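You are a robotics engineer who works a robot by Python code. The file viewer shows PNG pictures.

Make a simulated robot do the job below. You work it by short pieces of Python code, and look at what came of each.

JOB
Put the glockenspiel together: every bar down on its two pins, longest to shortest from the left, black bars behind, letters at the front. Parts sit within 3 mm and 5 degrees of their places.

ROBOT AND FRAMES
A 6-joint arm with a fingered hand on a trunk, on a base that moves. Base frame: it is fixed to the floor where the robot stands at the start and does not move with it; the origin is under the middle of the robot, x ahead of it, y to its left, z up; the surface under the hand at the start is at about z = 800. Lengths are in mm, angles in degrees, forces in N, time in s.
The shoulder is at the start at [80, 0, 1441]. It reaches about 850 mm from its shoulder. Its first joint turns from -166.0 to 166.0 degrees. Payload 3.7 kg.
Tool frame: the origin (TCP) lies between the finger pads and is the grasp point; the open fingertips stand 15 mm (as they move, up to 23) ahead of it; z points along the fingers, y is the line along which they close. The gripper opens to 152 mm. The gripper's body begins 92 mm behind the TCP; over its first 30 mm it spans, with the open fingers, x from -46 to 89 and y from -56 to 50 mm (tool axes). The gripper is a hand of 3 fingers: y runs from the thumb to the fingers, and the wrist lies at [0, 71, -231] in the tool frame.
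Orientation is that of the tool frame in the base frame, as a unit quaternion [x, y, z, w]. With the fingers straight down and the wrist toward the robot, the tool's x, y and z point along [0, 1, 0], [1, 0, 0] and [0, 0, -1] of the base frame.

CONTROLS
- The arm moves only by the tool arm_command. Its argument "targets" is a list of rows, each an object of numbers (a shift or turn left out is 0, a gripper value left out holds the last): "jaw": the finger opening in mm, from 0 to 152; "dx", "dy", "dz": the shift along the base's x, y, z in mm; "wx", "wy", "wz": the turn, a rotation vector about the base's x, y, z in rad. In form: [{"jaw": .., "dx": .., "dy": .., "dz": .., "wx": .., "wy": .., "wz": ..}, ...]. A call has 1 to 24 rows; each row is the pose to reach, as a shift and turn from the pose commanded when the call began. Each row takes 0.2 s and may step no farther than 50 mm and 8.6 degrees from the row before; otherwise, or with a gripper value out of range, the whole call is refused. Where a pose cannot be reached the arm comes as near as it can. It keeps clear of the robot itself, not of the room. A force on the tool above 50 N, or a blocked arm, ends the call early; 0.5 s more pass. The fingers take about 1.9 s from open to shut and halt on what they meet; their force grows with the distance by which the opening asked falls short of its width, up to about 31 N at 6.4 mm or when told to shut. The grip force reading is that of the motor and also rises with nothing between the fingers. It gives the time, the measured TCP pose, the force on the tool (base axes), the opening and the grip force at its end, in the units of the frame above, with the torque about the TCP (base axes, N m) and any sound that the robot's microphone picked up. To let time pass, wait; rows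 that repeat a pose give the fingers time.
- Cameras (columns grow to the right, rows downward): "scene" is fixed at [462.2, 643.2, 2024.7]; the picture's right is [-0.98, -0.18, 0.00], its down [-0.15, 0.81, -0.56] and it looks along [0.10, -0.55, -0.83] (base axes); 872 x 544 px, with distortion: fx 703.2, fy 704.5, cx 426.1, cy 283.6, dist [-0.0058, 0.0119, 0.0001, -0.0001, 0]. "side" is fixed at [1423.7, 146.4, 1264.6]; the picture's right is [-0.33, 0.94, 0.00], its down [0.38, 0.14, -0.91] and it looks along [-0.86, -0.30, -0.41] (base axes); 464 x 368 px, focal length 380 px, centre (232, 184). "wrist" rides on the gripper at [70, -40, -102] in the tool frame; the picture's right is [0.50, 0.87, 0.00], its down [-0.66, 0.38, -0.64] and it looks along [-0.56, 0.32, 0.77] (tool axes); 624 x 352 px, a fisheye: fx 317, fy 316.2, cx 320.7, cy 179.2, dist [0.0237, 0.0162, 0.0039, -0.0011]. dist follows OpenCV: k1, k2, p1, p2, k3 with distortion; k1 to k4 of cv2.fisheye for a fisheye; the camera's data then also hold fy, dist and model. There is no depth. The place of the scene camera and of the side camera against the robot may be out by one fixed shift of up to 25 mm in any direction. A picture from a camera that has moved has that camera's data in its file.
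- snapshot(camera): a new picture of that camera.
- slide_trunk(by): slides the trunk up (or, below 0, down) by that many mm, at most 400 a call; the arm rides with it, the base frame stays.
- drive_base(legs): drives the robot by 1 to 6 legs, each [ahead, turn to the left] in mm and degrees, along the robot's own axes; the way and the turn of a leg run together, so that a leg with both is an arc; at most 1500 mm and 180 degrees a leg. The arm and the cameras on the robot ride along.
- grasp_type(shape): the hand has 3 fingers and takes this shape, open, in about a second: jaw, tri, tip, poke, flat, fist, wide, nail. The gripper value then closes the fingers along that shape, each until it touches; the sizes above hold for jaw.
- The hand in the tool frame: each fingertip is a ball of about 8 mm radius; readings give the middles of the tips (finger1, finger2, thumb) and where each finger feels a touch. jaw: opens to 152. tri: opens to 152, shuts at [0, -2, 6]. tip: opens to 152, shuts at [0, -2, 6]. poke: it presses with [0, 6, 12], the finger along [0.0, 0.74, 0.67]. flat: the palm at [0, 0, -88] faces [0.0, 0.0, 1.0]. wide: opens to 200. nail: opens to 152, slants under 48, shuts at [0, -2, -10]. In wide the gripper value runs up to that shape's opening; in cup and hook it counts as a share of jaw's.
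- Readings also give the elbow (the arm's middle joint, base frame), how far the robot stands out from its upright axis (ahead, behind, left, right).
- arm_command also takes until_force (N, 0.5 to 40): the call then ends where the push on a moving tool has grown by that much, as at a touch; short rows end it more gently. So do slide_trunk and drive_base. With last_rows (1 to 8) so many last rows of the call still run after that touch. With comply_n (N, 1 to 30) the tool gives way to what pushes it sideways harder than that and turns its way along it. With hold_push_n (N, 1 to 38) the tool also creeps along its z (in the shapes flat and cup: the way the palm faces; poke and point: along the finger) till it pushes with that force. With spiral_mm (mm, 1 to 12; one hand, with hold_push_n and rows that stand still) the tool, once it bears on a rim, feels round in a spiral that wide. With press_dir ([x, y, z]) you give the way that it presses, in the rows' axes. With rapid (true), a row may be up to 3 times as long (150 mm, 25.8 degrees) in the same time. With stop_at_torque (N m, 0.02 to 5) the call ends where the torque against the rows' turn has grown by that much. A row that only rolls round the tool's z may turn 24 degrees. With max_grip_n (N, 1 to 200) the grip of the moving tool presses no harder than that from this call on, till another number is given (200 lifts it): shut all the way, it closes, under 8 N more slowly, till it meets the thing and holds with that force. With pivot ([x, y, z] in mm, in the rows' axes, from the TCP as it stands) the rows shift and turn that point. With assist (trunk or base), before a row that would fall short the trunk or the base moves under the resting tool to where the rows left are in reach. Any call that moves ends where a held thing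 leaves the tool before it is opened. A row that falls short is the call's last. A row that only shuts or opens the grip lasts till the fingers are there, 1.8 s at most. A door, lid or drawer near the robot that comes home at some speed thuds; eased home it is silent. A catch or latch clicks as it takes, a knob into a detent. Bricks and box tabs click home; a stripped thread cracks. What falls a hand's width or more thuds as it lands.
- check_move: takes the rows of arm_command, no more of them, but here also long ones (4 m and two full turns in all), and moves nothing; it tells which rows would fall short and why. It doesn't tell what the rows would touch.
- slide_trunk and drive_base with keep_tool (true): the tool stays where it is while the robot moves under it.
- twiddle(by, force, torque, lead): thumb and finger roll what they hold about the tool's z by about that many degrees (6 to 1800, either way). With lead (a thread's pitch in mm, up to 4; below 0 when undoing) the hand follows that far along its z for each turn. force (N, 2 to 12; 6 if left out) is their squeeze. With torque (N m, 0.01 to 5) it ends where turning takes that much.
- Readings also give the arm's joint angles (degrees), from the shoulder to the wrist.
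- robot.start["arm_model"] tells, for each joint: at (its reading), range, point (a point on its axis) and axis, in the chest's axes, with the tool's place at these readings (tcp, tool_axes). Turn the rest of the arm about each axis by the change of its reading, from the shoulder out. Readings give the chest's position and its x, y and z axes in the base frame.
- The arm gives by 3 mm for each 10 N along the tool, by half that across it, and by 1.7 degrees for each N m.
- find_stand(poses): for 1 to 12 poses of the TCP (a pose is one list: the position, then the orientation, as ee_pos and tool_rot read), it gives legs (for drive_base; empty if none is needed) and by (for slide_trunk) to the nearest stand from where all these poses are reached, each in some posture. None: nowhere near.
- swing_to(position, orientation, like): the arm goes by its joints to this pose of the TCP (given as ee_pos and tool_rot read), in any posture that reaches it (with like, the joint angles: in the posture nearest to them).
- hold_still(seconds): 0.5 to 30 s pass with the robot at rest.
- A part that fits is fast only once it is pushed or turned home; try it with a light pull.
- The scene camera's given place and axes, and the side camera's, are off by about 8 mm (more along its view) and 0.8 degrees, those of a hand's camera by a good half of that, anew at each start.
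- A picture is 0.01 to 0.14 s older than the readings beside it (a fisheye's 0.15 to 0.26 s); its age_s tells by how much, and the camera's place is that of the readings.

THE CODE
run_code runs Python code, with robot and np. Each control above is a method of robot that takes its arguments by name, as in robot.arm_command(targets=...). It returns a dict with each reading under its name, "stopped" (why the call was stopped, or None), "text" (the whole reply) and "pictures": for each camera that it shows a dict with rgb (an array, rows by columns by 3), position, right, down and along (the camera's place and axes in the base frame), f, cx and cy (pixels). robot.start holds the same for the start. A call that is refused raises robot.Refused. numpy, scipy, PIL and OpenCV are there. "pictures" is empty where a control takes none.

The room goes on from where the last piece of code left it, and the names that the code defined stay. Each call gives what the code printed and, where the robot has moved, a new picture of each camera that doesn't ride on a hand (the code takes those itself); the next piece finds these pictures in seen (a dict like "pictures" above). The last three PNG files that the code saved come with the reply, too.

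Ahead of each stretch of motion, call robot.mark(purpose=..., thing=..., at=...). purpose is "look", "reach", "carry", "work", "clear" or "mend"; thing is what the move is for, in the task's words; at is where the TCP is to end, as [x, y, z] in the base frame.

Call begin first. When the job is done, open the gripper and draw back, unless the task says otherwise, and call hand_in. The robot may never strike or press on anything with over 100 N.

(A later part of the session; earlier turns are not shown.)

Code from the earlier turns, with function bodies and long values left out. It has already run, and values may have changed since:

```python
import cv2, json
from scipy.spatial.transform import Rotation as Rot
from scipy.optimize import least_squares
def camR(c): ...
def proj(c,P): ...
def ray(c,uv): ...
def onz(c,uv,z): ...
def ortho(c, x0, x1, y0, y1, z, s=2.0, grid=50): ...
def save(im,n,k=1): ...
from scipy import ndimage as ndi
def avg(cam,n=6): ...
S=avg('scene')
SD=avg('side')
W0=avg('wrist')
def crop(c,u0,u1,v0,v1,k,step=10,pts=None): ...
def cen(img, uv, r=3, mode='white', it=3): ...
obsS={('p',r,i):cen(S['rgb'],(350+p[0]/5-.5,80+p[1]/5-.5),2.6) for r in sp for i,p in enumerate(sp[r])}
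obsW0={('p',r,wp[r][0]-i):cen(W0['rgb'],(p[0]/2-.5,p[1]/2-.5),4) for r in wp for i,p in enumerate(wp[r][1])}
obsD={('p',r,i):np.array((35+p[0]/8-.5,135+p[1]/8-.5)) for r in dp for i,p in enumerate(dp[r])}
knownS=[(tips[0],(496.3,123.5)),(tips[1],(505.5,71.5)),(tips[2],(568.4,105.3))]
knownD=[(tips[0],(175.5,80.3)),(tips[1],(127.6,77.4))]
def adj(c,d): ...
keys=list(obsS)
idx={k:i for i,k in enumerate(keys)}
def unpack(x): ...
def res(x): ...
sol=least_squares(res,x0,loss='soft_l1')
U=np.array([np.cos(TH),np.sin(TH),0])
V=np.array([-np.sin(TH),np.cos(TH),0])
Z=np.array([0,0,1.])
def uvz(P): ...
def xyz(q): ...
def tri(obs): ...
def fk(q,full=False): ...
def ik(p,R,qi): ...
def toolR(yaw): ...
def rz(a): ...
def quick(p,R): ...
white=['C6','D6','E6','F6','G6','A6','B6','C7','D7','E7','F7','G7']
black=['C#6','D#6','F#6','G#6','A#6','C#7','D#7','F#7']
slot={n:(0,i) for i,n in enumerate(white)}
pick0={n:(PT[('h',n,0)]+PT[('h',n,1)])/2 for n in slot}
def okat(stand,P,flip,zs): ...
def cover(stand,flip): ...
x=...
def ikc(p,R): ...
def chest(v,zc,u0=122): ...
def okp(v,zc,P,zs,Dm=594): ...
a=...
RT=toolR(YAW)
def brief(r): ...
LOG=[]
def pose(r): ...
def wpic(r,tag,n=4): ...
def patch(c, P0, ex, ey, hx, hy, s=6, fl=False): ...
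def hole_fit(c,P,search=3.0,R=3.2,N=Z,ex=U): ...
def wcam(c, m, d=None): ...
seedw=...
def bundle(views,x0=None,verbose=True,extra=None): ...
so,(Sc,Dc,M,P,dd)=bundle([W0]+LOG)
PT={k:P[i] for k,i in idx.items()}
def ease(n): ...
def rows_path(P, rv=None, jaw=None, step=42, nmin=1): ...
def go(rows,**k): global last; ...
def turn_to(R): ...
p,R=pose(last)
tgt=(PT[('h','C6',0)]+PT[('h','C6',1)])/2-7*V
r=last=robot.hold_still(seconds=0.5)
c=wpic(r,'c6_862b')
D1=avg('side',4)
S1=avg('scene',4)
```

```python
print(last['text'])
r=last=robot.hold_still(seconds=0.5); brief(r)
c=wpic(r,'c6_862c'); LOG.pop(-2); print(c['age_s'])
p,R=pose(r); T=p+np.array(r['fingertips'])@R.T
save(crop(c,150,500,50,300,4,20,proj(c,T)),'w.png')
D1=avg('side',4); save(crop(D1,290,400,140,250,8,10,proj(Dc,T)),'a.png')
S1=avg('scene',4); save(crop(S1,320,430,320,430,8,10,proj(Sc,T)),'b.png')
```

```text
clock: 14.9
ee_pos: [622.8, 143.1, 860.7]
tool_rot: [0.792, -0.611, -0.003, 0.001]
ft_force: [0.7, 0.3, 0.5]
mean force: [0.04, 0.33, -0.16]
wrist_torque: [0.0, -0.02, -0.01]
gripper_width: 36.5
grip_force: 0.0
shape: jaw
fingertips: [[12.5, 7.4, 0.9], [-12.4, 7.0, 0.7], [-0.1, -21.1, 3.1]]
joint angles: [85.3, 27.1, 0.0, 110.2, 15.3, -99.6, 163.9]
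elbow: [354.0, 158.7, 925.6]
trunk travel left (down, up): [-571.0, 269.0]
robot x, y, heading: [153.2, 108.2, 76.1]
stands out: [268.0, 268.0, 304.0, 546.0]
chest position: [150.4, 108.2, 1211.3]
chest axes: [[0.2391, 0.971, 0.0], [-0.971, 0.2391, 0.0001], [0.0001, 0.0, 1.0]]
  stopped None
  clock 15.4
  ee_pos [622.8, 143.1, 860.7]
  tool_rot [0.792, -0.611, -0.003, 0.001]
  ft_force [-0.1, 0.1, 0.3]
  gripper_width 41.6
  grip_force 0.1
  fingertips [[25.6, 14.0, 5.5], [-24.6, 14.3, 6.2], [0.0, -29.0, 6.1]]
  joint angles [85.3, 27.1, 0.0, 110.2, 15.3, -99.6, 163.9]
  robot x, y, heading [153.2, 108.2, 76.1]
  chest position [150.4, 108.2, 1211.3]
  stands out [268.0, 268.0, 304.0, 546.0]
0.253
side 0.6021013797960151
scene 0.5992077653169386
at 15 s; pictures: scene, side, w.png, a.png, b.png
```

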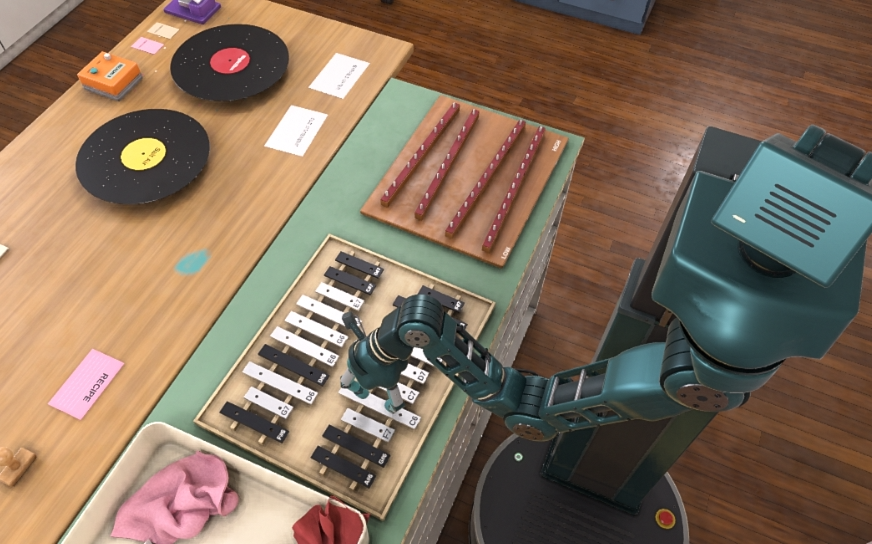

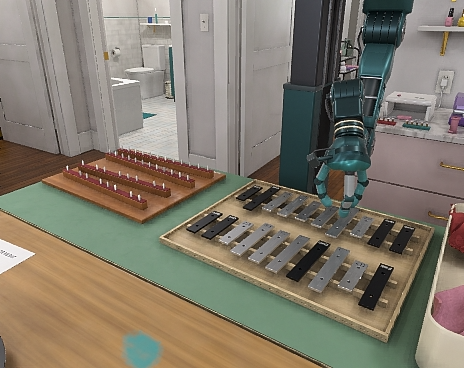

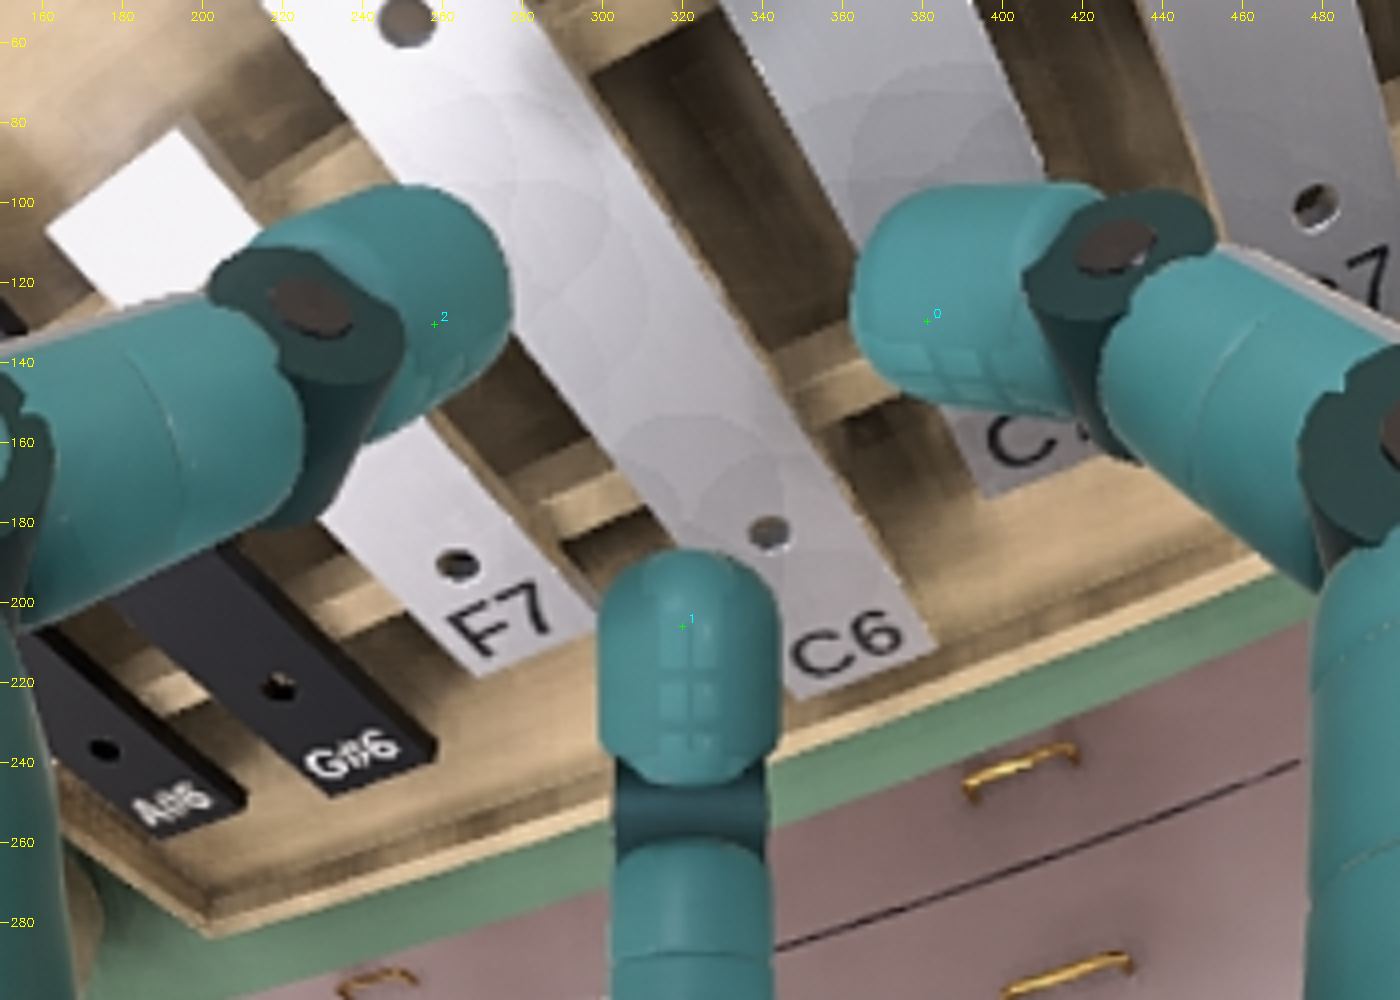

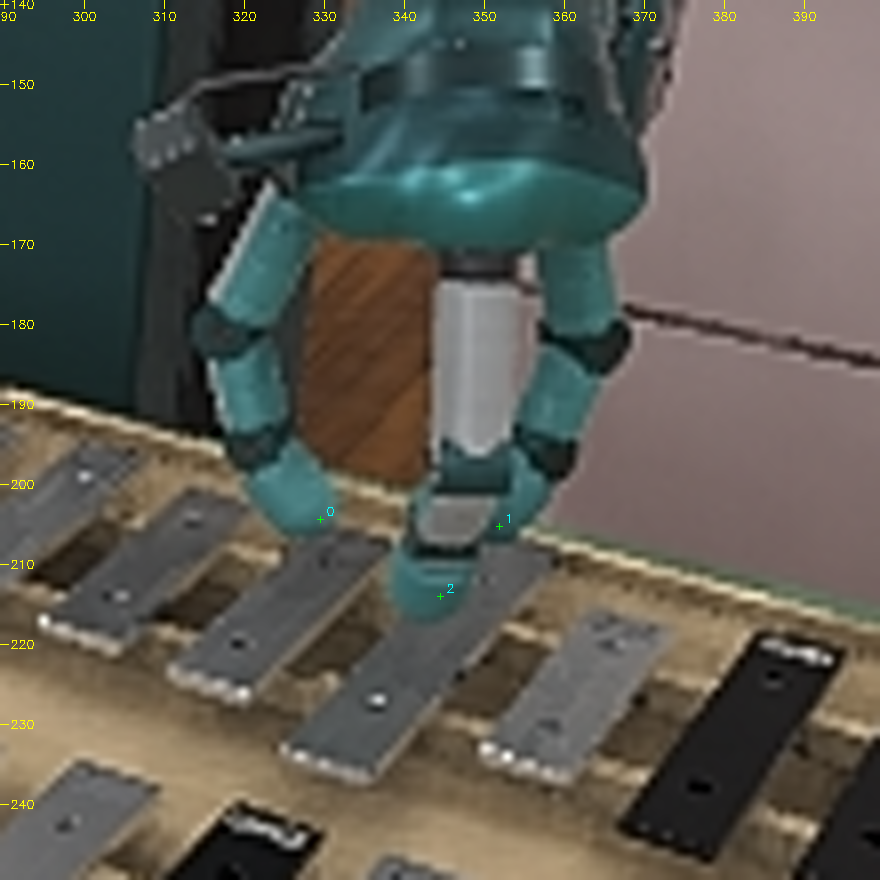

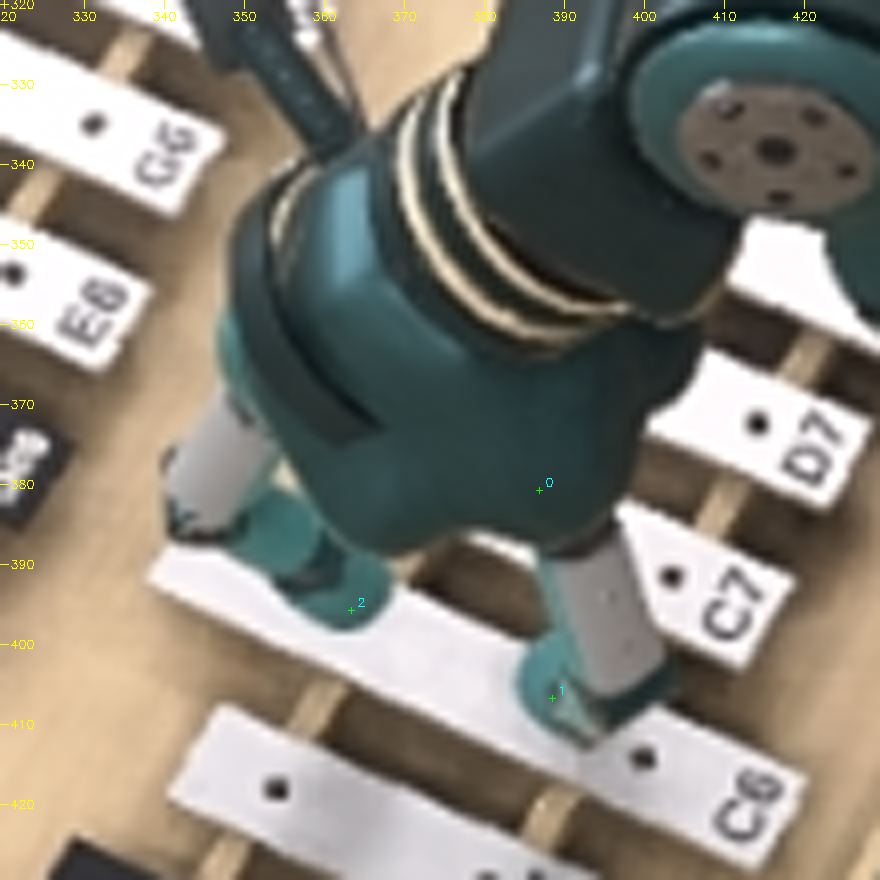

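```python
r=last=robot.hold_still(seconds=0.5); print(r['fingertips'],r['gripper_width'])
c=wpic(r,'c6_862'); LOG.pop(-2)
def tip_edges(c,cen_,a0,a1,r0,r1):
    im=c['rgb'].astype(np.float32); t=(im[...,1]+im[...,2])/2-im[...,0]; out=[]
    for a in np.radians(np.linspace(a0,a1,30)):
        rr=np.arange(r0,r1,.1); q=np.array(cen_)+rr[:,None]*[np.cos(a),np.sin(a)]
        v=ndi.map_coordinates(t,q[:,::-1].T,order=1); g=-ndi.gaussian_filter1d(v,6,order=1); k=g.argmax(); out.append(q[k])
    return np.array(out)
co=[c_ for c_ in LOG if c_['tag']=='c6_915'][0]
E={('o',2):tip_edges(co,(122,65),-140,20,12,34),('o',0):tip_edges(co,(521,63),-40,-200,12,34),('o',1):tip_edges(co,(322,276),-180,0,10,26),
   ('c',2):tip_edges(c,(250,121),-115,50,14,36),('c',0):tip_edges(c,(390,121),-65,-230,14,36),('c',1):tip_edges(c,(322,211),-180,0,14,32)}
def mark(c,pts,box,k):
    im=crop(c,*box,k,20)
    for p in pts: cv2.circle(im,(int((p[0]-box[0]+.5)*k),int((p[1]-box[2]+.5)*k)),1,(255,0,0),-1)
    return im
save(mark(co,np.vstack([E[k] for k in E if k[0]=='o']),(60,580,20,310),3),'a.png')
save(mark(c,np.vstack([E[k] for k in E if k[0]=='c']),(180,460,70,260),4),'b.png')
# nominal wrist camera in the tool frame
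def nomcam():
    ps=[];Rs=[]
    for v in LOG:
        p,R=pose(v['read']); ps.append(R.T@(v['position']-p)); Rs.append(R.T@camR(v).T)
    return np.mean(ps,0),Rot.from_matrix(Rs).mean().as_matrix(),np.std(ps,0)
cp,cR,sdv=nomcam(); print(cp,cR.T,sdv)
CT={k:W0[k] for k in('f','fy','cx','cy','dist','model')}; CT.update(position=cp,right=cR[:,0],down=cR[:,1],along=cR[:,2])
def tipres(m,sp_):
    cam=wcam(CT,m); a,b,cc,off,t_o,t_c=sp_; out=[]
    for (o,i),pts in E.items():
        ang=np.radians([30,150,270][i]); er=np.array([np.cos(ang),np.sin(ang),0]); et=np.cross(Z,er)
        rad=84.3 if o=='o' else 28.9; t=np.radians(t_o if o=='o' else t_c)
        axl=Z*np.cos(t)-er*np.sin(t); nr=np.cross(et,axl)
        C=er*rad+Z*6+axl*off; A=np.array([nr/a,et/b,axl/cc])
        o_=A@(cam['position']-C); d=ray(cam,pts)@A.T; d/=np.linalg.norm(d,axis=1,keepdims=True)
        q=o_-(d@o_)[:,None]*d; dist=np.linalg.norm(q,axis=1)
        d2=d[:,:2]/np.linalg.norm(d[:,:2],axis=1,keepdims=True); dl=np.abs(o_[0]*d2[:,1]-o_[1]*d2[:,0])
        out.append((np.where(q[:,2]>=0,dist,dl)-1)*9)
    return np.concatenate(out)
def f(x): return np.r_[tipres(x[:6],x[6:])/.3,x[:3]/4,(x[3:6])/.5,(x[9])/3,(x[10]-0)/15,(x[11]-35)/10]
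ft=least_squares(f,np.r_[M,9,10.5,9,0,0,35],loss='soft_l1'); print(ft.x,np.sqrt(np.diag(np.linalg.inv(ft.jac.T@ft.jac))),np.std(tipres(ft.x[:6],ft.x[6:])))
```

```text
[[25.6, 14.0, 5.5], [-24.6, 14.3, 6.2], [0.0, -29.0, 6.1]] 42.1
[  69.62  -40.48 -102.95] [[ 0.5   0.87 -0.  ]
 [-0.66  0.38 -0.64]
 [-0.56  0.32  0.77]] [0.25 0.49 0.95]
[ 1.41  0.06  9.67 -0.7  -0.66  0.08 10.43 10.44 10.11 -2.53 -0.02 53.78] [0.4  0.31 0.69 0.09 0.16 0.08 0.12 0.13 0.57 0.58 6.82 3.92] 0.14284639182764525
at 16 s; pictures: scene, side, a.png, b.png
```

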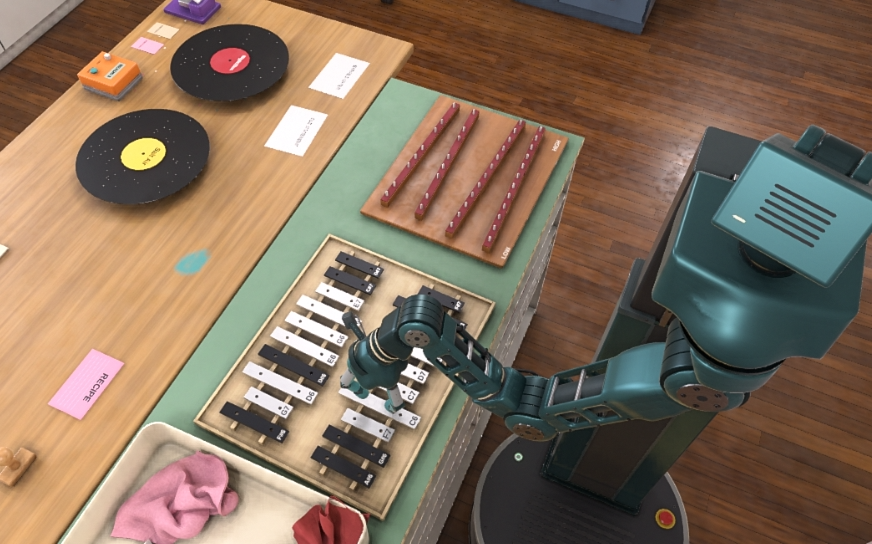

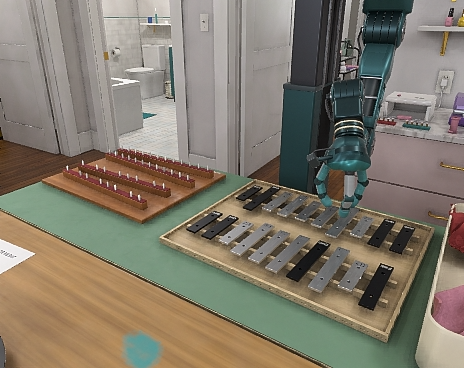

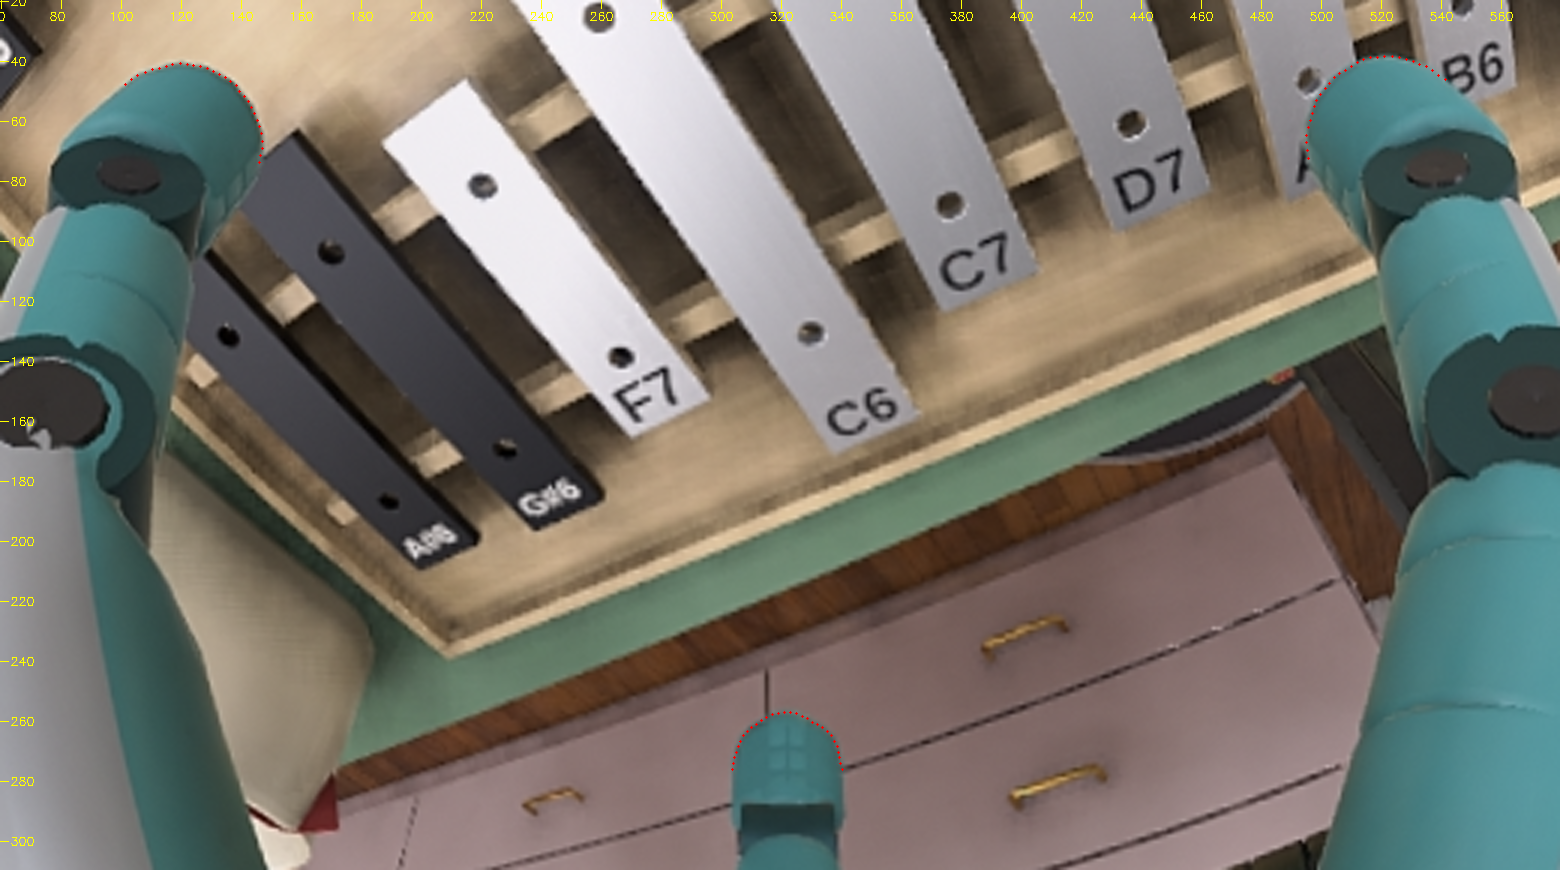

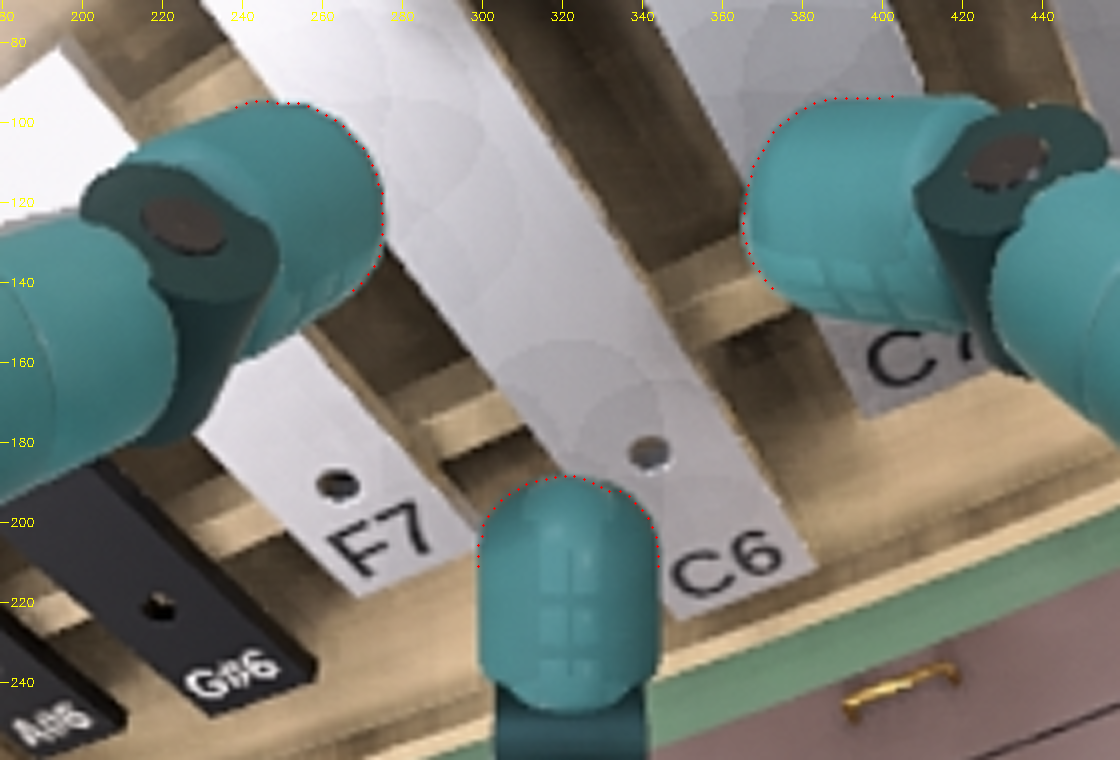

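```python
M=ft.x[:6].copy(); SP=ft.x[6:].copy()
W0['read']={k:v for k,v in robot.start.items() if k not in('pictures','text')}
def tpose(v):
    p,R=pose(v['read']); R2=camR(v).T@cR.T; R=Rot.from_matrix([R,R2]).mean().as_matrix()
    return (p+np.asarray(v['position'])-R@cp)/2,R
def camat(p,R,m=None,rgb=None):
    ct=wcam(CT,M if m is None else m); c=dict(ct); c['position']=p+R@ct['position']
    for k in('right','down','along'): c[k]=R@ct[k]
    if rgb is not None: c['rgb']=rgb
    return c
def vcam(v): return camat(*tpose(v),rgb=v['rgb'])
c=LOG[-1]; cc=vcam(c); c['obs']={}; c['sg']=.4
for k,p in {('h','C6',0):(628,137),('h','C6',1):(855,457),('h','C7',0):(875,68),('h','F7',1):(661,477),('h','G#6',1):(549,554),('h','A#6',1):(440,593),('h','D7',1):(1197,252),('h','A6',1):(1371,209),('h','B6',1):(1520,130)}.items():
    uv=np.array(p)/2.5-.3; f=hole_fit(cc,onz(cc,uv,824),1.5); c['obs'][k]=f[1]; print(k,(f[1]-uv).round(1),round(f[2],2),end='; ')
print()
W0['stand']=0; LOG[0]['stand']=1
for v in LOG[1:]: v['stand']=2
def bundle(views,x0=None):
    nv=len(views); nk=len(keys); ns=max(v['stand'] for v in views)+1; TP=[tpose(v) for v in views]; o=20+2*nk
    def unp(x):
        P=np.c_[x[20:o].reshape(-1,2),[x[18] if k[0]=='p' else x[19] for k in keys]]
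        return adj(S,x[:6]),adj(SD,x[6:12]),x[12:18],P,x[o:o+6],x[o+6:o+6+3*ns].reshape(ns,3),x[o+6+3*ns:].reshape(nv,6)
    def rs(x,split=False):
        s,d,m,P,sp_,st,dd=unp(x); r=[]; L=[(s,obsS,.3),(d,obsD,.5)]
        def stf(v,p,R):
            b=np.r_[v['read']['robot x, y, heading'][:2],0]; e=st[v['stand']]; Re=rz(np.radians(e[2])); return b+(p-b)@Re.T+[e[0],e[1],0],Re@R
        for i,v in enumerate(views):
            p,R=stf(v,*TP[i]); L.append((camat(p+dd[i,:3],Rot.from_rotvec(np.radians(dd[i,3:])).as_matrix()@R,m),v['obs'],v['sg']))
        for c,ob,sg in L: r.append(((proj(c,P[[idx[k] for k in ob]])-np.array(list(ob.values())))/sg).ravel())
        for c,kn in((s,knownS),(d,knownD)):
            for p,uv in kn: r.append((proj(c,stf(W0,p,np.eye(3))[0])-uv)/1.2)
        r+=[x[:3]/18,x[3:6]/.6,x[6:9]/18,x[9:12]/.6,x[12:15]/6,x[15:18]/.6,(dd[:,:3]/.6).ravel(),(dd[:,3:]/.12).ravel(),(st/[3,3,.5]).ravel(),tipres(m,sp_)/.5,[(sp_[4])/15,(sp_[5]-42)/8,(sp_[3]+sp_[2]-8)/.5]]
        return r if split else np.concatenate(r)
    x=np.r_[so.x[:12],M,so.x[18:o],SP,np.zeros(3*ns+6*nv)]
    s2=least_squares(rs,x,loss='soft_l1',f_scale=1.5,x_scale='jac',max_nfev=60)
    sd=np.sqrt(np.diag(np.linalg.inv(s2.jac.T@s2.jac))); u=unp(s2.x)
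    print('cams',s2.x[:12],'\nmount',s2.x[12:18],sd[12:18],'\nz',s2.x[18:20],sd[18:20],'\ntip',u[4],'\nstands\n',u[5],'\nviews\n',u[6]); print([round(float(np.sqrt(np.mean(np.square(a)))),2) for a in rs(s2.x,True)[:2+nv]])
    return s2,u
so,(Sc,Dc,M,P,SP,ST,dd)=bundle([W0]+LOG); PT={k:P[i] for k,i in idx.items()}
ZB=so.x[19]
cc=vcam(c); p,R=tpose(c)
hh=[onz(cc,c['obs'][('h','C6',j)],ZB) for j in (0,1)]
print(uvz(hh[0]-p),uvz(hh[1]-p),np.linalg.norm(hh[0]-hh[1]))
im=patch(cc,[p[0],p[1],ZB],-V,-U,90,90,6)[0]
for t in np.array(c['read']['fingertips'])@R.T:
    q=uvz(t); cv2.circle(im,(int((90-q[1])*6),int((90-q[0])*6)),48,(255,0,0),1)
save(im,'o.png')
```

```text
('h', 'C6', 0) [0.1 0.4] 0.98; ('h', 'C6', 1) [0.2 0.3] 0.8; ('h', 'C7', 0) [0.8 0.6] 0.88; ('h', 'F7', 1) [-0.1  0.6] 0.9; ('h', 'G#6', 1) [-0.   0.3] 0.76; ('h', 'A#6', 1) [0.  0.5] 0.81; ('h', 'D7', 1) [-0.2  0.4] 0.81; ('h', 'A6', 1) [ 0.5 -0.4] 0.8; ('h', 'B6', 1) [0.1 0.1] 0.9; 
cams [ -3.33  19.33 -10.49   0.38   0.8   -0.15   6.63  21.75 -11.82   0.06  -0.06  -0.06] 
mount [ 0.21  0.44  9.57 -0.56 -0.17  0.3 ] [0.24 0.35 0.83 0.1  0.1  0.06] 
z [841.66 820.8 ] [1.22 1.11] 
tip [10.46 10.56 10.89 -3.23 -1.11 50.4 ] 
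stands
 [[ 0.26  1.56  0.27]
 [-1.28 -3.44 -0.77]
 [ 0.9   0.35  0.14]] 
views
 [[-0.17  0.21 -0.02  0.05  0.04 -0.01]
 [-0.05 -0.11 -0.19 -0.09  0.03  0.01]
 [-0.12  0.89 -0.01  0.16  0.02  0.01]
 [ 0.18 -0.18 -0.02 -0.04  0.03  0.  ]
 [-0.02 -0.51  0.08 -0.07  0.03 -0.  ]]
[0.54, 0.53, 0.53, 0.96, 0.74, 0.2, 0.23]
[ 41.72  11.39 -40.24] [-45.45  12.68 -40.24] 87.17648762906609
at 16 s; pictures: o.png
```

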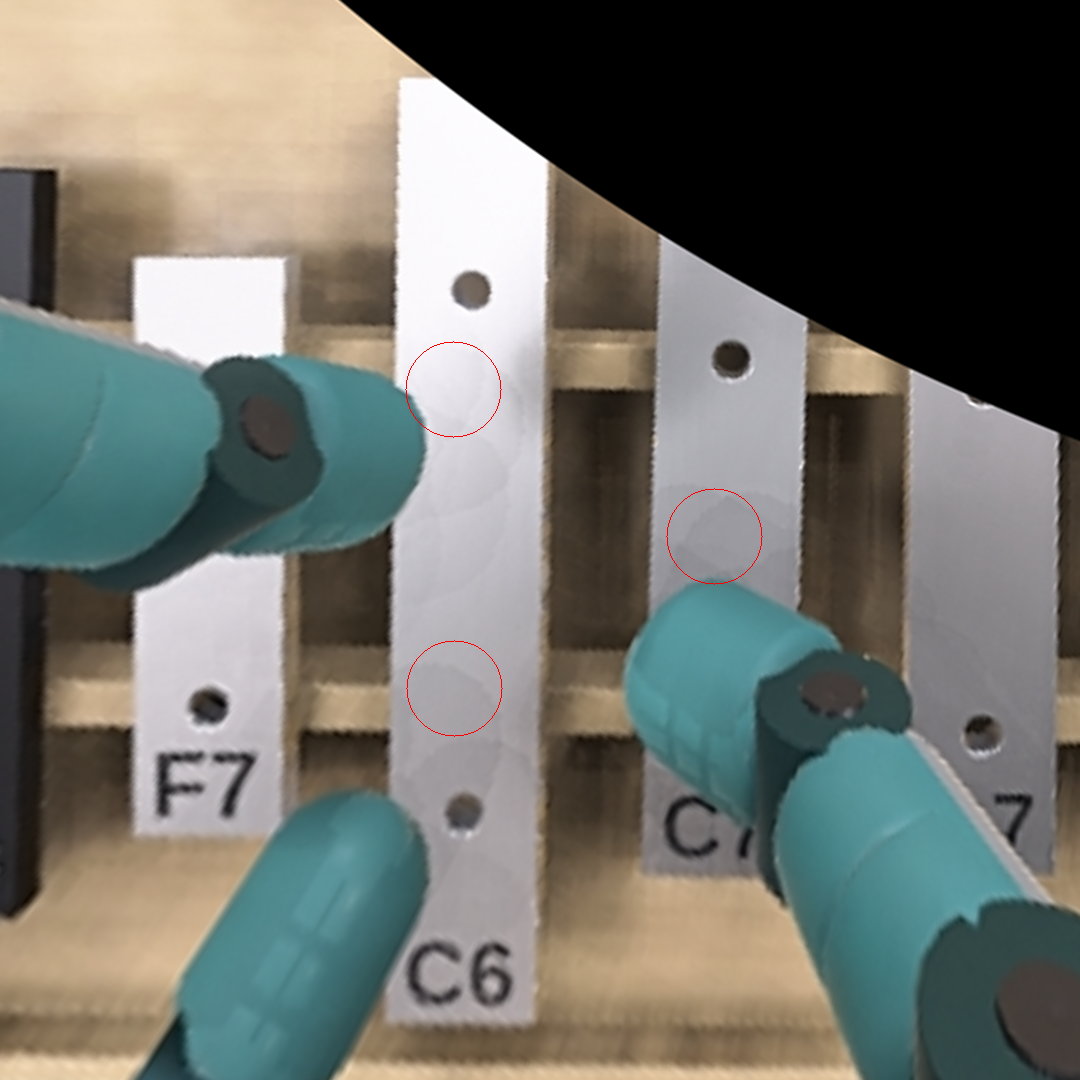

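```python
import matplotlib; matplotlib.use('Agg'); import matplotlib.pyplot as plt
def prof(c,P0,ex,ey,hx,hy,s=8):
    im,X,Y,uv=patch(c,P0,ex,ey,hx,hy,s,True); return X[0],im.mean(0)
fig,a=plt.subplots(2,1,figsize=(11,6))
for v in (-7,-10):
    x,g=prof(cc,np.r_[p[:2],ZB-4]+v*V,U,V,45,1.5); a[0].plot(x,g.mean(1))
x,g=prof(cc,np.r_[p[:2],ZB-4]+32*V,U,V,45,2); a[0].plot(x[x<-10],g.mean(1)[x<-10])
for u in (50,-8,-38):
    x,g=prof(cc,np.r_[p[:2],ZB]+u*U,V,U,85,2); a[1].plot(x,g.mean(1))
a[0].set_xticks(range(-44,45,4)); a[1].set_xticks(range(-80,85,5)); a[1].tick_params(labelsize=7); a[0].grid(); a[1].grid(); plt.tight_layout(); plt.savefig('p.png'); plt.close()
for n in white+black:
    a_,b_=PT[('h',n,0)],PT[('h',n,1)]; r_,i=slot[n]; print(n,uvz((a_+b_)/2)[:2],np.linalg.norm(a_-b_).round(1),'pins',uvz((PT[('p',r_,i)]+PT[('p',r_+1,i)])/2)[:2],np.linalg.norm(PT[('p',r_,i)]-PT[('p',r_+1,i)]).round(1))
```

```text
Traceback (most recent call last):
  File "code20", line 2, in <module>
    import matplotlib; matplotlib.use('Agg'); import matplotlib.pyplot as plt
    ^^^^^^^^^^^^^^^^^
ModuleNotFoundError: No module named 'matplotlib'
at 16 s; pictures: none, as the robot has not moved
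```

```python
from scipy.signal import find_peaks
def prof(c,P0,ex,ey,hx,hy,s=8):
    im,X,Y,uv=patch(c,P0,ex,ey,hx,hy,s,True); return X[0],im.mean(0)
def edges(x,g,th=8):
    d=ndi.gaussian_filter1d(g,2,order=1)/(x[1]-x[0]); k=find_peaks(np.abs(d),height=th)[0]; return [(round(float(x[i]),1),int(d[i])) for i in k]
for v in (-9,-11,32,-51):
    x,g=prof(cc,np.r_[p[:2],ZB-4]+v*V,U,V,42,1.5); print('rod v',v,edges(x,g.mean(1),10))
for u in (50,42,5,-5,-38):
    x,g=prof(cc,np.r_[p[:2],ZB]+u*U,V,U,90,1.5); print('bar u',u,edges(x,g.mean(1),18))
for n in white+black:
    a_,b_=PT[('h',n,0)],PT[('h',n,1)]; r_,i=slot[n]; print(n,uvz((a_+b_)/2)[:2],np.linalg.norm(a_-b_).round(1),'pins',uvz((PT[('p',r_,i)]+PT[('p',r_+1,i)])/2)[:2],np.linalg.norm(PT[('p',r_,i)]-PT[('p',r_+1,i)]).round(1))
print(uvz(p))
```

```text
rod v -9 [(-35.2, 83), (-28.8, 12), (-27.3, -37), (-20.8, -43), (24.1, 111), (30.9, 33), (31.8, -67), (34.2, -77)]
rod v -11 [(-35.3, 74), (-27.6, -44), (-20.8, -44), (23.9, 125), (30.8, 26), (31.8, -59), (34.1, -88)]
rod v 32 [(-40.9, -15), (-34.6, 86), (-26.8, -48), (-20.2, -44), (-2.4, 43), (27.6, 52), (32.4, -50), (34.9, -64), (39.2, 15)]
rod v -51 [(-34.7, -48), (-32.4, 21), (-30.8, -18), (-20.9, 13), (-19.4, -17), (23.3, 147), (30.1, 15), (31.1, -50), (33.1, -114)]
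bar u 50 [(-23.2, 38), (-22.1, 41), (-20.9, 43), (-19.9, -61), (-2.3, 56), (-1.2, 136), (23.9, -126), (80.6, -55), (84.7, 51)]
bar u 42 [(-37.2, 34), (-35.3, 31), (-33.6, 33), (-19.8, -109), (-2.3, 22), (-1.1, 122), (8.3, -169), (14.6, 134), (23.9, -192), (40.1, 29), (42.6, 103), (67.7, -148), (80.8, -44), (84.9, 44)]
bar u 5 [(-86.4, 150), (-60.7, -79), (-43.7, 136), (-18.7, -101), (-0.6, 89), (22.9, -51), (58.4, 23)]
bar u -5 [(-86.3, 115), (-60.7, -63), (-43.4, 96), (-18.3, -95), (-1.6, 84), (-0.2, 36), (24.7, -152), (40.2, 54), (42.7, 108), (57.7, -36), (59.6, -43), (61.2, -29)]
bar u -38 [(-86.1, 86), (-68.6, 27), (-43.9, -20), (-42.8, -50), (-34.8, 19), (-17.3, -59), (0.1, 48), (25.1, -87), (40.2, 47), (42.8, 67), (47.9, -78), (49.9, 63), (54.6, 21), (56.4, -18), (61.8, -92), (63.7, 117), (67.8, -108), (82.8, -25)]
C6 [561.95 314.32] 87.3 pins [ 567.7 -111.5] 88.2
D6 [749.25 355.43] 83.0 pins [ 567.42 -143.4 ] 82.6
E6 [747.85 269.3 ] 77.9 pins [ 567.38 -174.92] 77.9
F6 [743.26 183.34] 76.2 pins [ 567.28 -207.11] 75.8
G6 [747.51 226.22] 71.3 pins [ 567.19 -239.26] 71.8
A6 [557.5  185.44] 67.2 pins [ 567.15 -271.1 ] 67.5
B6 [558.71 142.39] 63.7 pins [ 567.25 -303.41] 63.7
C7 [563.14 271.25] 61.5 pins [ 566.92 -335.25] 61.7
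D7 [560.69 228.53] 58.0 pins [ 566.65 -367.3 ] 58.3
E7 [743.28 140.15] 54.7 pins [ 566.53 -399.6 ] 54.6
F7 [562.6 357.4] 53.3 pins [ 566.63 -431.79] 53.7
G7 [746.4  398.55] 50.6 pins [ 566.38 -464.91] 50.6
C#6 [561.85  99.29] 85.3 pins [ 733.03 -127.49] 84.6
D#6 [746.42 312.49] 80.1 pins [ 732.85 -159.56] 81.4
F#6 [749.72 441.1 ] 73.3 pins [ 733.65 -223.76] 73.7
G#6 [563.25 400.36] 68.8 pins [ 732.83 -255.34] 69.4
A#6 [564.87 443.65] 65.2 pins [ 732.55 -287.48] 65.1
C#7 [744.36  96.7 ] 60.2 pins [ 732.64 -352.14] 61.5
D#7 [745.64  53.58] 56.5 pins [ 732.43 -384.13] 58.1
F#7 [557.86  55.98] 52.1 pins [ 732.09 -448.22] 52.0
[563.43 301.16 861.04]
at 16 s; pictures: none, as the robot has not moved
```

```python
semi={n:i for i,n in enumerate('C6 C#6 D6 D#6 E6 F6 F#6 G6 G#6 A6 A#6 B6 C7 C#7 D7 D#7 E7 F7 F#7 G7'.split())}
HS={n:87.4*2**(-k/24) for n,k in semi.items()}
def wpic(r,tag,n=4):
    ps=[robot.snapshot(camera='wrist')['pictures']['wrist'] for i in range(n)]
    c=dict(ps[-1]); c['rgb']=np.clip(np.mean([p['rgb'] for p in ps],0)+.5,0,255).astype(np.uint8)
    c['tag']=tag; c['read']={k:v for k,v in r.items() if k not in('pictures','text')}; LOG.append(c); return c
def yawof(e): return np.degrees(np.arctan2(e[1],e[0]))
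def rvto(R,Rt): return Rot.from_matrix(Rt@R.T).as_rotvec()
B=(hh[0]+hh[1])/2; e=(hh[0]-hh[1]); e/=np.linalg.norm(e); nl=np.cross(Z,e)
x0=-19.6-(B-p)@U
tgt=B+e*x0+nl*7.15+Z*18
rv=rvto(R,toolR(yawof(e)-60)); print(x0,uvz(tgt-p),np.degrees(rv))
d=tgt-p; t=np.linspace(0,1,20)[:,None]
path=d*[1,1,0]*(1-(1-t)**2)+d*[0,0,1]*t
rows=rows_path(path,rv,jaw=39.5,nmin=4); rows+=[rows[-1]]
r=go(rows); brief(r)
c=wpic(r,'c6_pre'); cc=vcam(c); p,R=tpose(c)
def show_top(c,z,name='o.png',h=70,s=5,pts=()):
    cc=vcam(c); p,R=tpose(c); im=patch(cc,[p[0],p[1],z],-V,-U,h,h,s)[0]
    for t in np.array(c['read']['fingertips'])@R.T:
        q=uvz(t); cv2.circle(im,(int((h-q[1])*s),int((h-q[0])*s)),int(7.7*s),(255,0,0),1)
    for t in pts:
        q=uvz(t-p); cv2.drawMarker(im,(int((h-q[1])*s),int((h-q[0])*s)),(0,255,0),0,9,1)
    save(im,name)
show_top(c,ZB); save(c['rgb'],'w.png',1.5)
for j in (0,1):
    f=hole_fit(cc,hh[j],3); print(f and (uvz(f[0]-p),uvz(f[0]-hh[j]),f[2]))
```

```text
-17.73324309783301 [-19.49  19.44 -22.24] [-0.12 -0.12 -0.74]
  stopped None
  clock 17.0
  ee_pos [607.1, 165.7, 838.3]
  tool_rot [0.788, -0.615, -0.001, 0.001]
  ft_force [-0.6, 0.3, 0.1]
  gripper_width 39.2
  grip_force 0.0
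  fingertips [[23.7, 13.9, 6.4], [-23.5, 13.5, 6.0], [-0.4, -27.8, 6.1]]
  joint angles [81.9, 22.3, 0.0, 112.6, 12.7, -96.7, 166.0]
  robot x, y, heading [153.2, 108.2, 76.1]
  chest position [150.3, 108.2, 1211.3]
  stands out [268.0, 268.0, 304.0, 526.0]
None
(array([-22.42,  -7.22, -17.05]), array([ 2.15, -0.7 ,  0.  ]), np.float32(0.6916885))
at 17 s; pictures: scene, side, o.png, w.png
```

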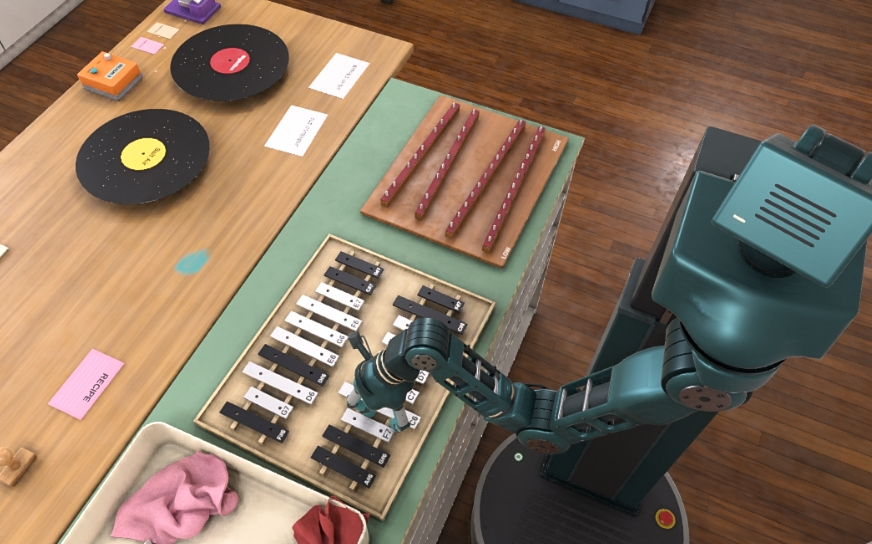

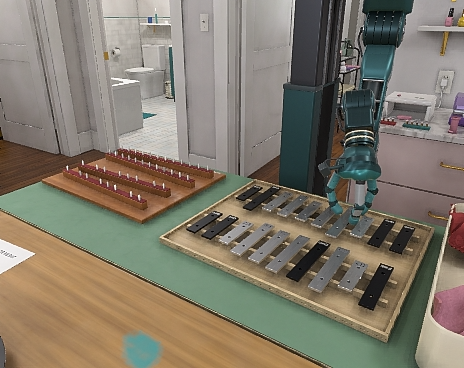

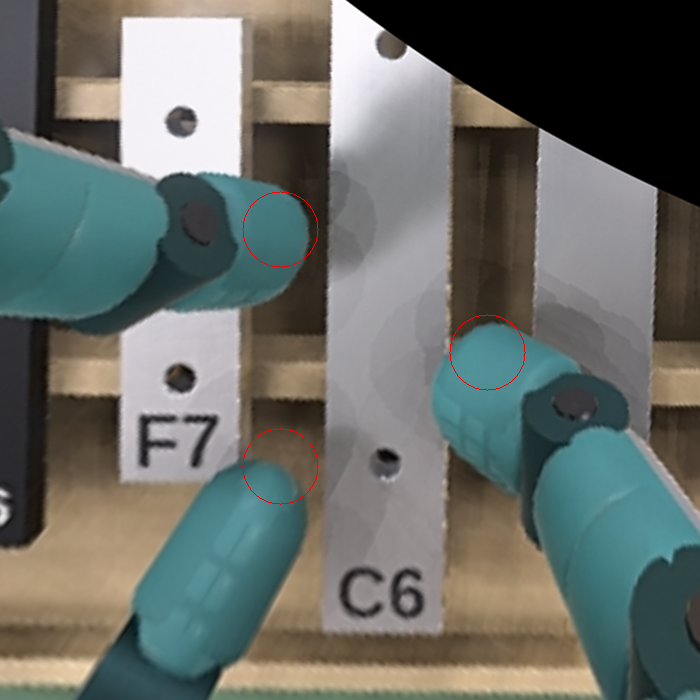

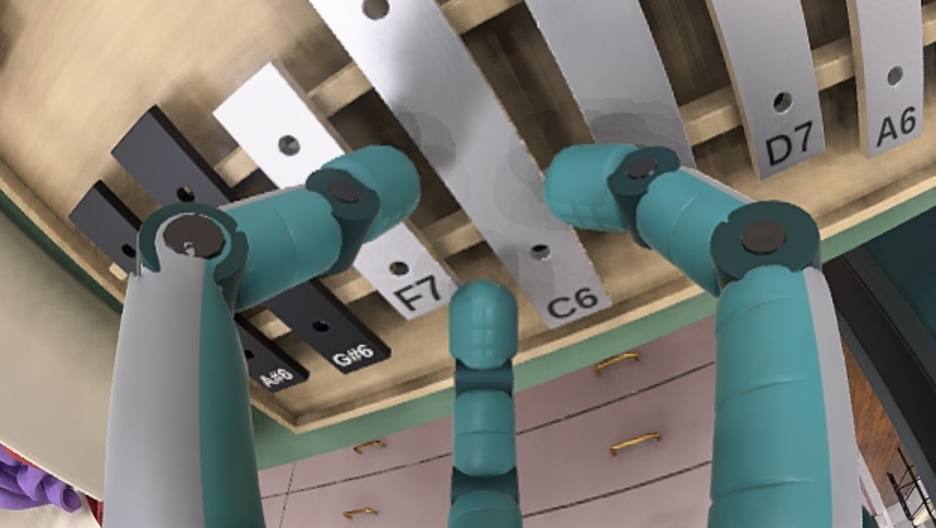

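```python
def look(tag):
    global last
    last=robot.hold_still(seconds=0.5); return wpic(last,tag)
LOG.pop()
c=look('c6_pre'); cc=vcam(c); p,R=tpose(c); print(last['ee_pos'],last['fingertips'])
show_top(c,ZB)
for k in [('h','C6',1),('h','F7',0),('h','F7',1),('h','G#6',1),('h','D7',1),('h','A6',1)]:
    f=hole_fit(cc,PT[k],3); print(k,f and (uvz(f[0]-p),uvz(f[0]-PT[k]),f[2]))
for v in (12,-22):
    x,g=prof(cc,np.r_[p[:2],ZB-4]+v*V,U,V,60,1.5); print('rod v',v,edges(x,g.mean(1),20))
for u in (55,35,-30,-45):
    x,g=prof(cc,np.r_[p[:2],ZB]+u*U,V,U,50,1.5); print('bar u',u,edges(x,g.mean(1),18))
```

```text
[607.1, 165.7, 838.4] [[23.7, 13.9, 6.4], [-23.5, 13.5, 6.0], [-0.4, -27.8, 6.1]]
('h', 'C6', 1) (array([-25.17,  -6.9 , -17.16]), array([-0.89, -1.43,  0.  ]), np.float32(0.74528885))
('h', 'F7', 0) (array([ 45.69,  35.53, -17.16]), array([-0.97, -1.54,  0.  ]), np.float32(0.9882324))
('h', 'F7', 1) (array([ -7.62,  35.69, -17.16]), array([-0.98, -1.41,  0.  ]), np.float32(0.93609744))
('h', 'G#6', 1) (array([-14.69,  79.63, -17.16]), array([-0.97, -1.23,  0.  ]), np.float32(0.79095393))
('h', 'D7', 1) (array([-12.05, -93.32, -17.16]), array([-1.18, -1.45,  0.  ]), np.float32(0.8829184))
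('h', 'A6', 1) (array([ -20.1 , -135.26,  -17.16]), array([-1.43, -1.11,  0.  ]), np.float32(0.90872616))
rod v 12 [(-14.4, 92), (-6.8, -44), (-0.6, -44), (28.9, -31), (44.8, 148), (52.6, -46), (53.7, -98)]
rod v -22 [(-25.1, 23), (0.3, -28), (44.2, 83), (52.9, -101)]
bar u 55 [(-20.4, 71), (-18.7, 39), (4.6, -199), (20.8, 35), (23.2, 113), (48.2, -150)]
bar u 35 [(-38.3, -143), (-28.4, 23), (-20.7, 83), (4.8, -82), (20.8, 30), (23.3, 92), (24.4, -20), (28.9, -23), (30.6, 18), (31.9, -29), (33.4, -24), (36.2, 28), (37.7, 41), (39.4, -20), (43.1, -21)]
bar u -30 [(-36.8, -53), (-34.8, 24), (-19.6, 90), (8.7, -19), (30.8, 19)]
bar u -45 [(-40.8, 31), (-19.1, 39), (12.6, -41), (41.2, 25)]
at 18 s; pictures: scene, side, o.png
```

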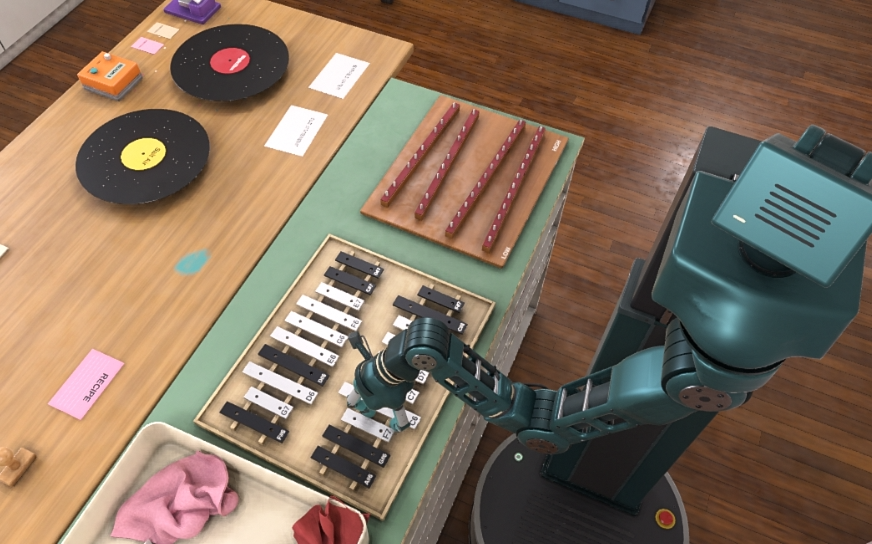

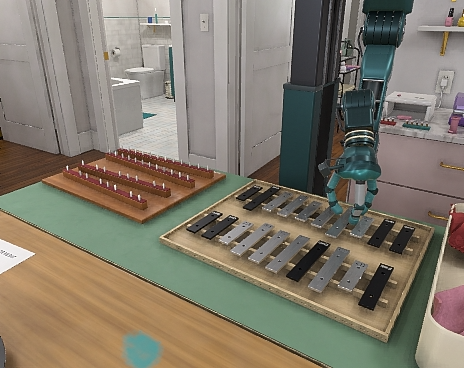

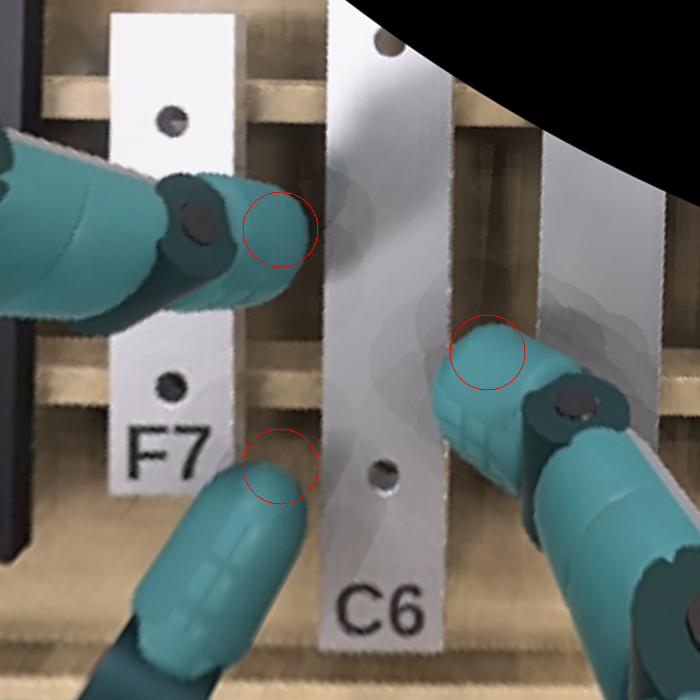

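```python
d=U*1.0-Z*8.9
rows=[dict(dx=float(d[0]*min(1,a*2.5)),dy=float(d[1]*min(1,a*2.5)),dz=float(d[2]*a)) for a in (.35,.6,.8,1)]
r=go(rows,until_force=3); print(r['text'])
```

```text
clock: 18.7
ee_pos: [609.4, 165.7, 831.5]
tool_rot: [0.789, -0.615, -0.001, 0.001]
ft_force: [-0.6, -0.5, 0.0]
wrist_torque: [-0.01, -0.01, -0.01]
gripper_width: 39.2
grip_force: 0.0
shape: jaw
fingertips: [[23.7, 13.9, 6.4], [-23.5, 13.5, 6.0], [-0.4, -27.8, 6.1]]
joint angles: [82.1, 21.8, 0.0, 111.4, 12.8, -95.0, 165.5]
elbow: [327.5, 170.3, 909.1]
joints allow a turn about the tool's z of: [0.0, -60.0]
trunk travel left (down, up): [-571.0, 269.0]
robot x, y, heading: [153.2, 108.2, 76.1]
stands out: [268.0, 268.0, 304.0, 528.0]
chest position: [150.4, 108.2, 1211.3]
chest axes: [[0.2391, 0.971, 0.0], [-0.971, 0.2391, 0.0002], [0.0002, 0.0, 1.0]]
at 19 s; pictures: scene, side
```

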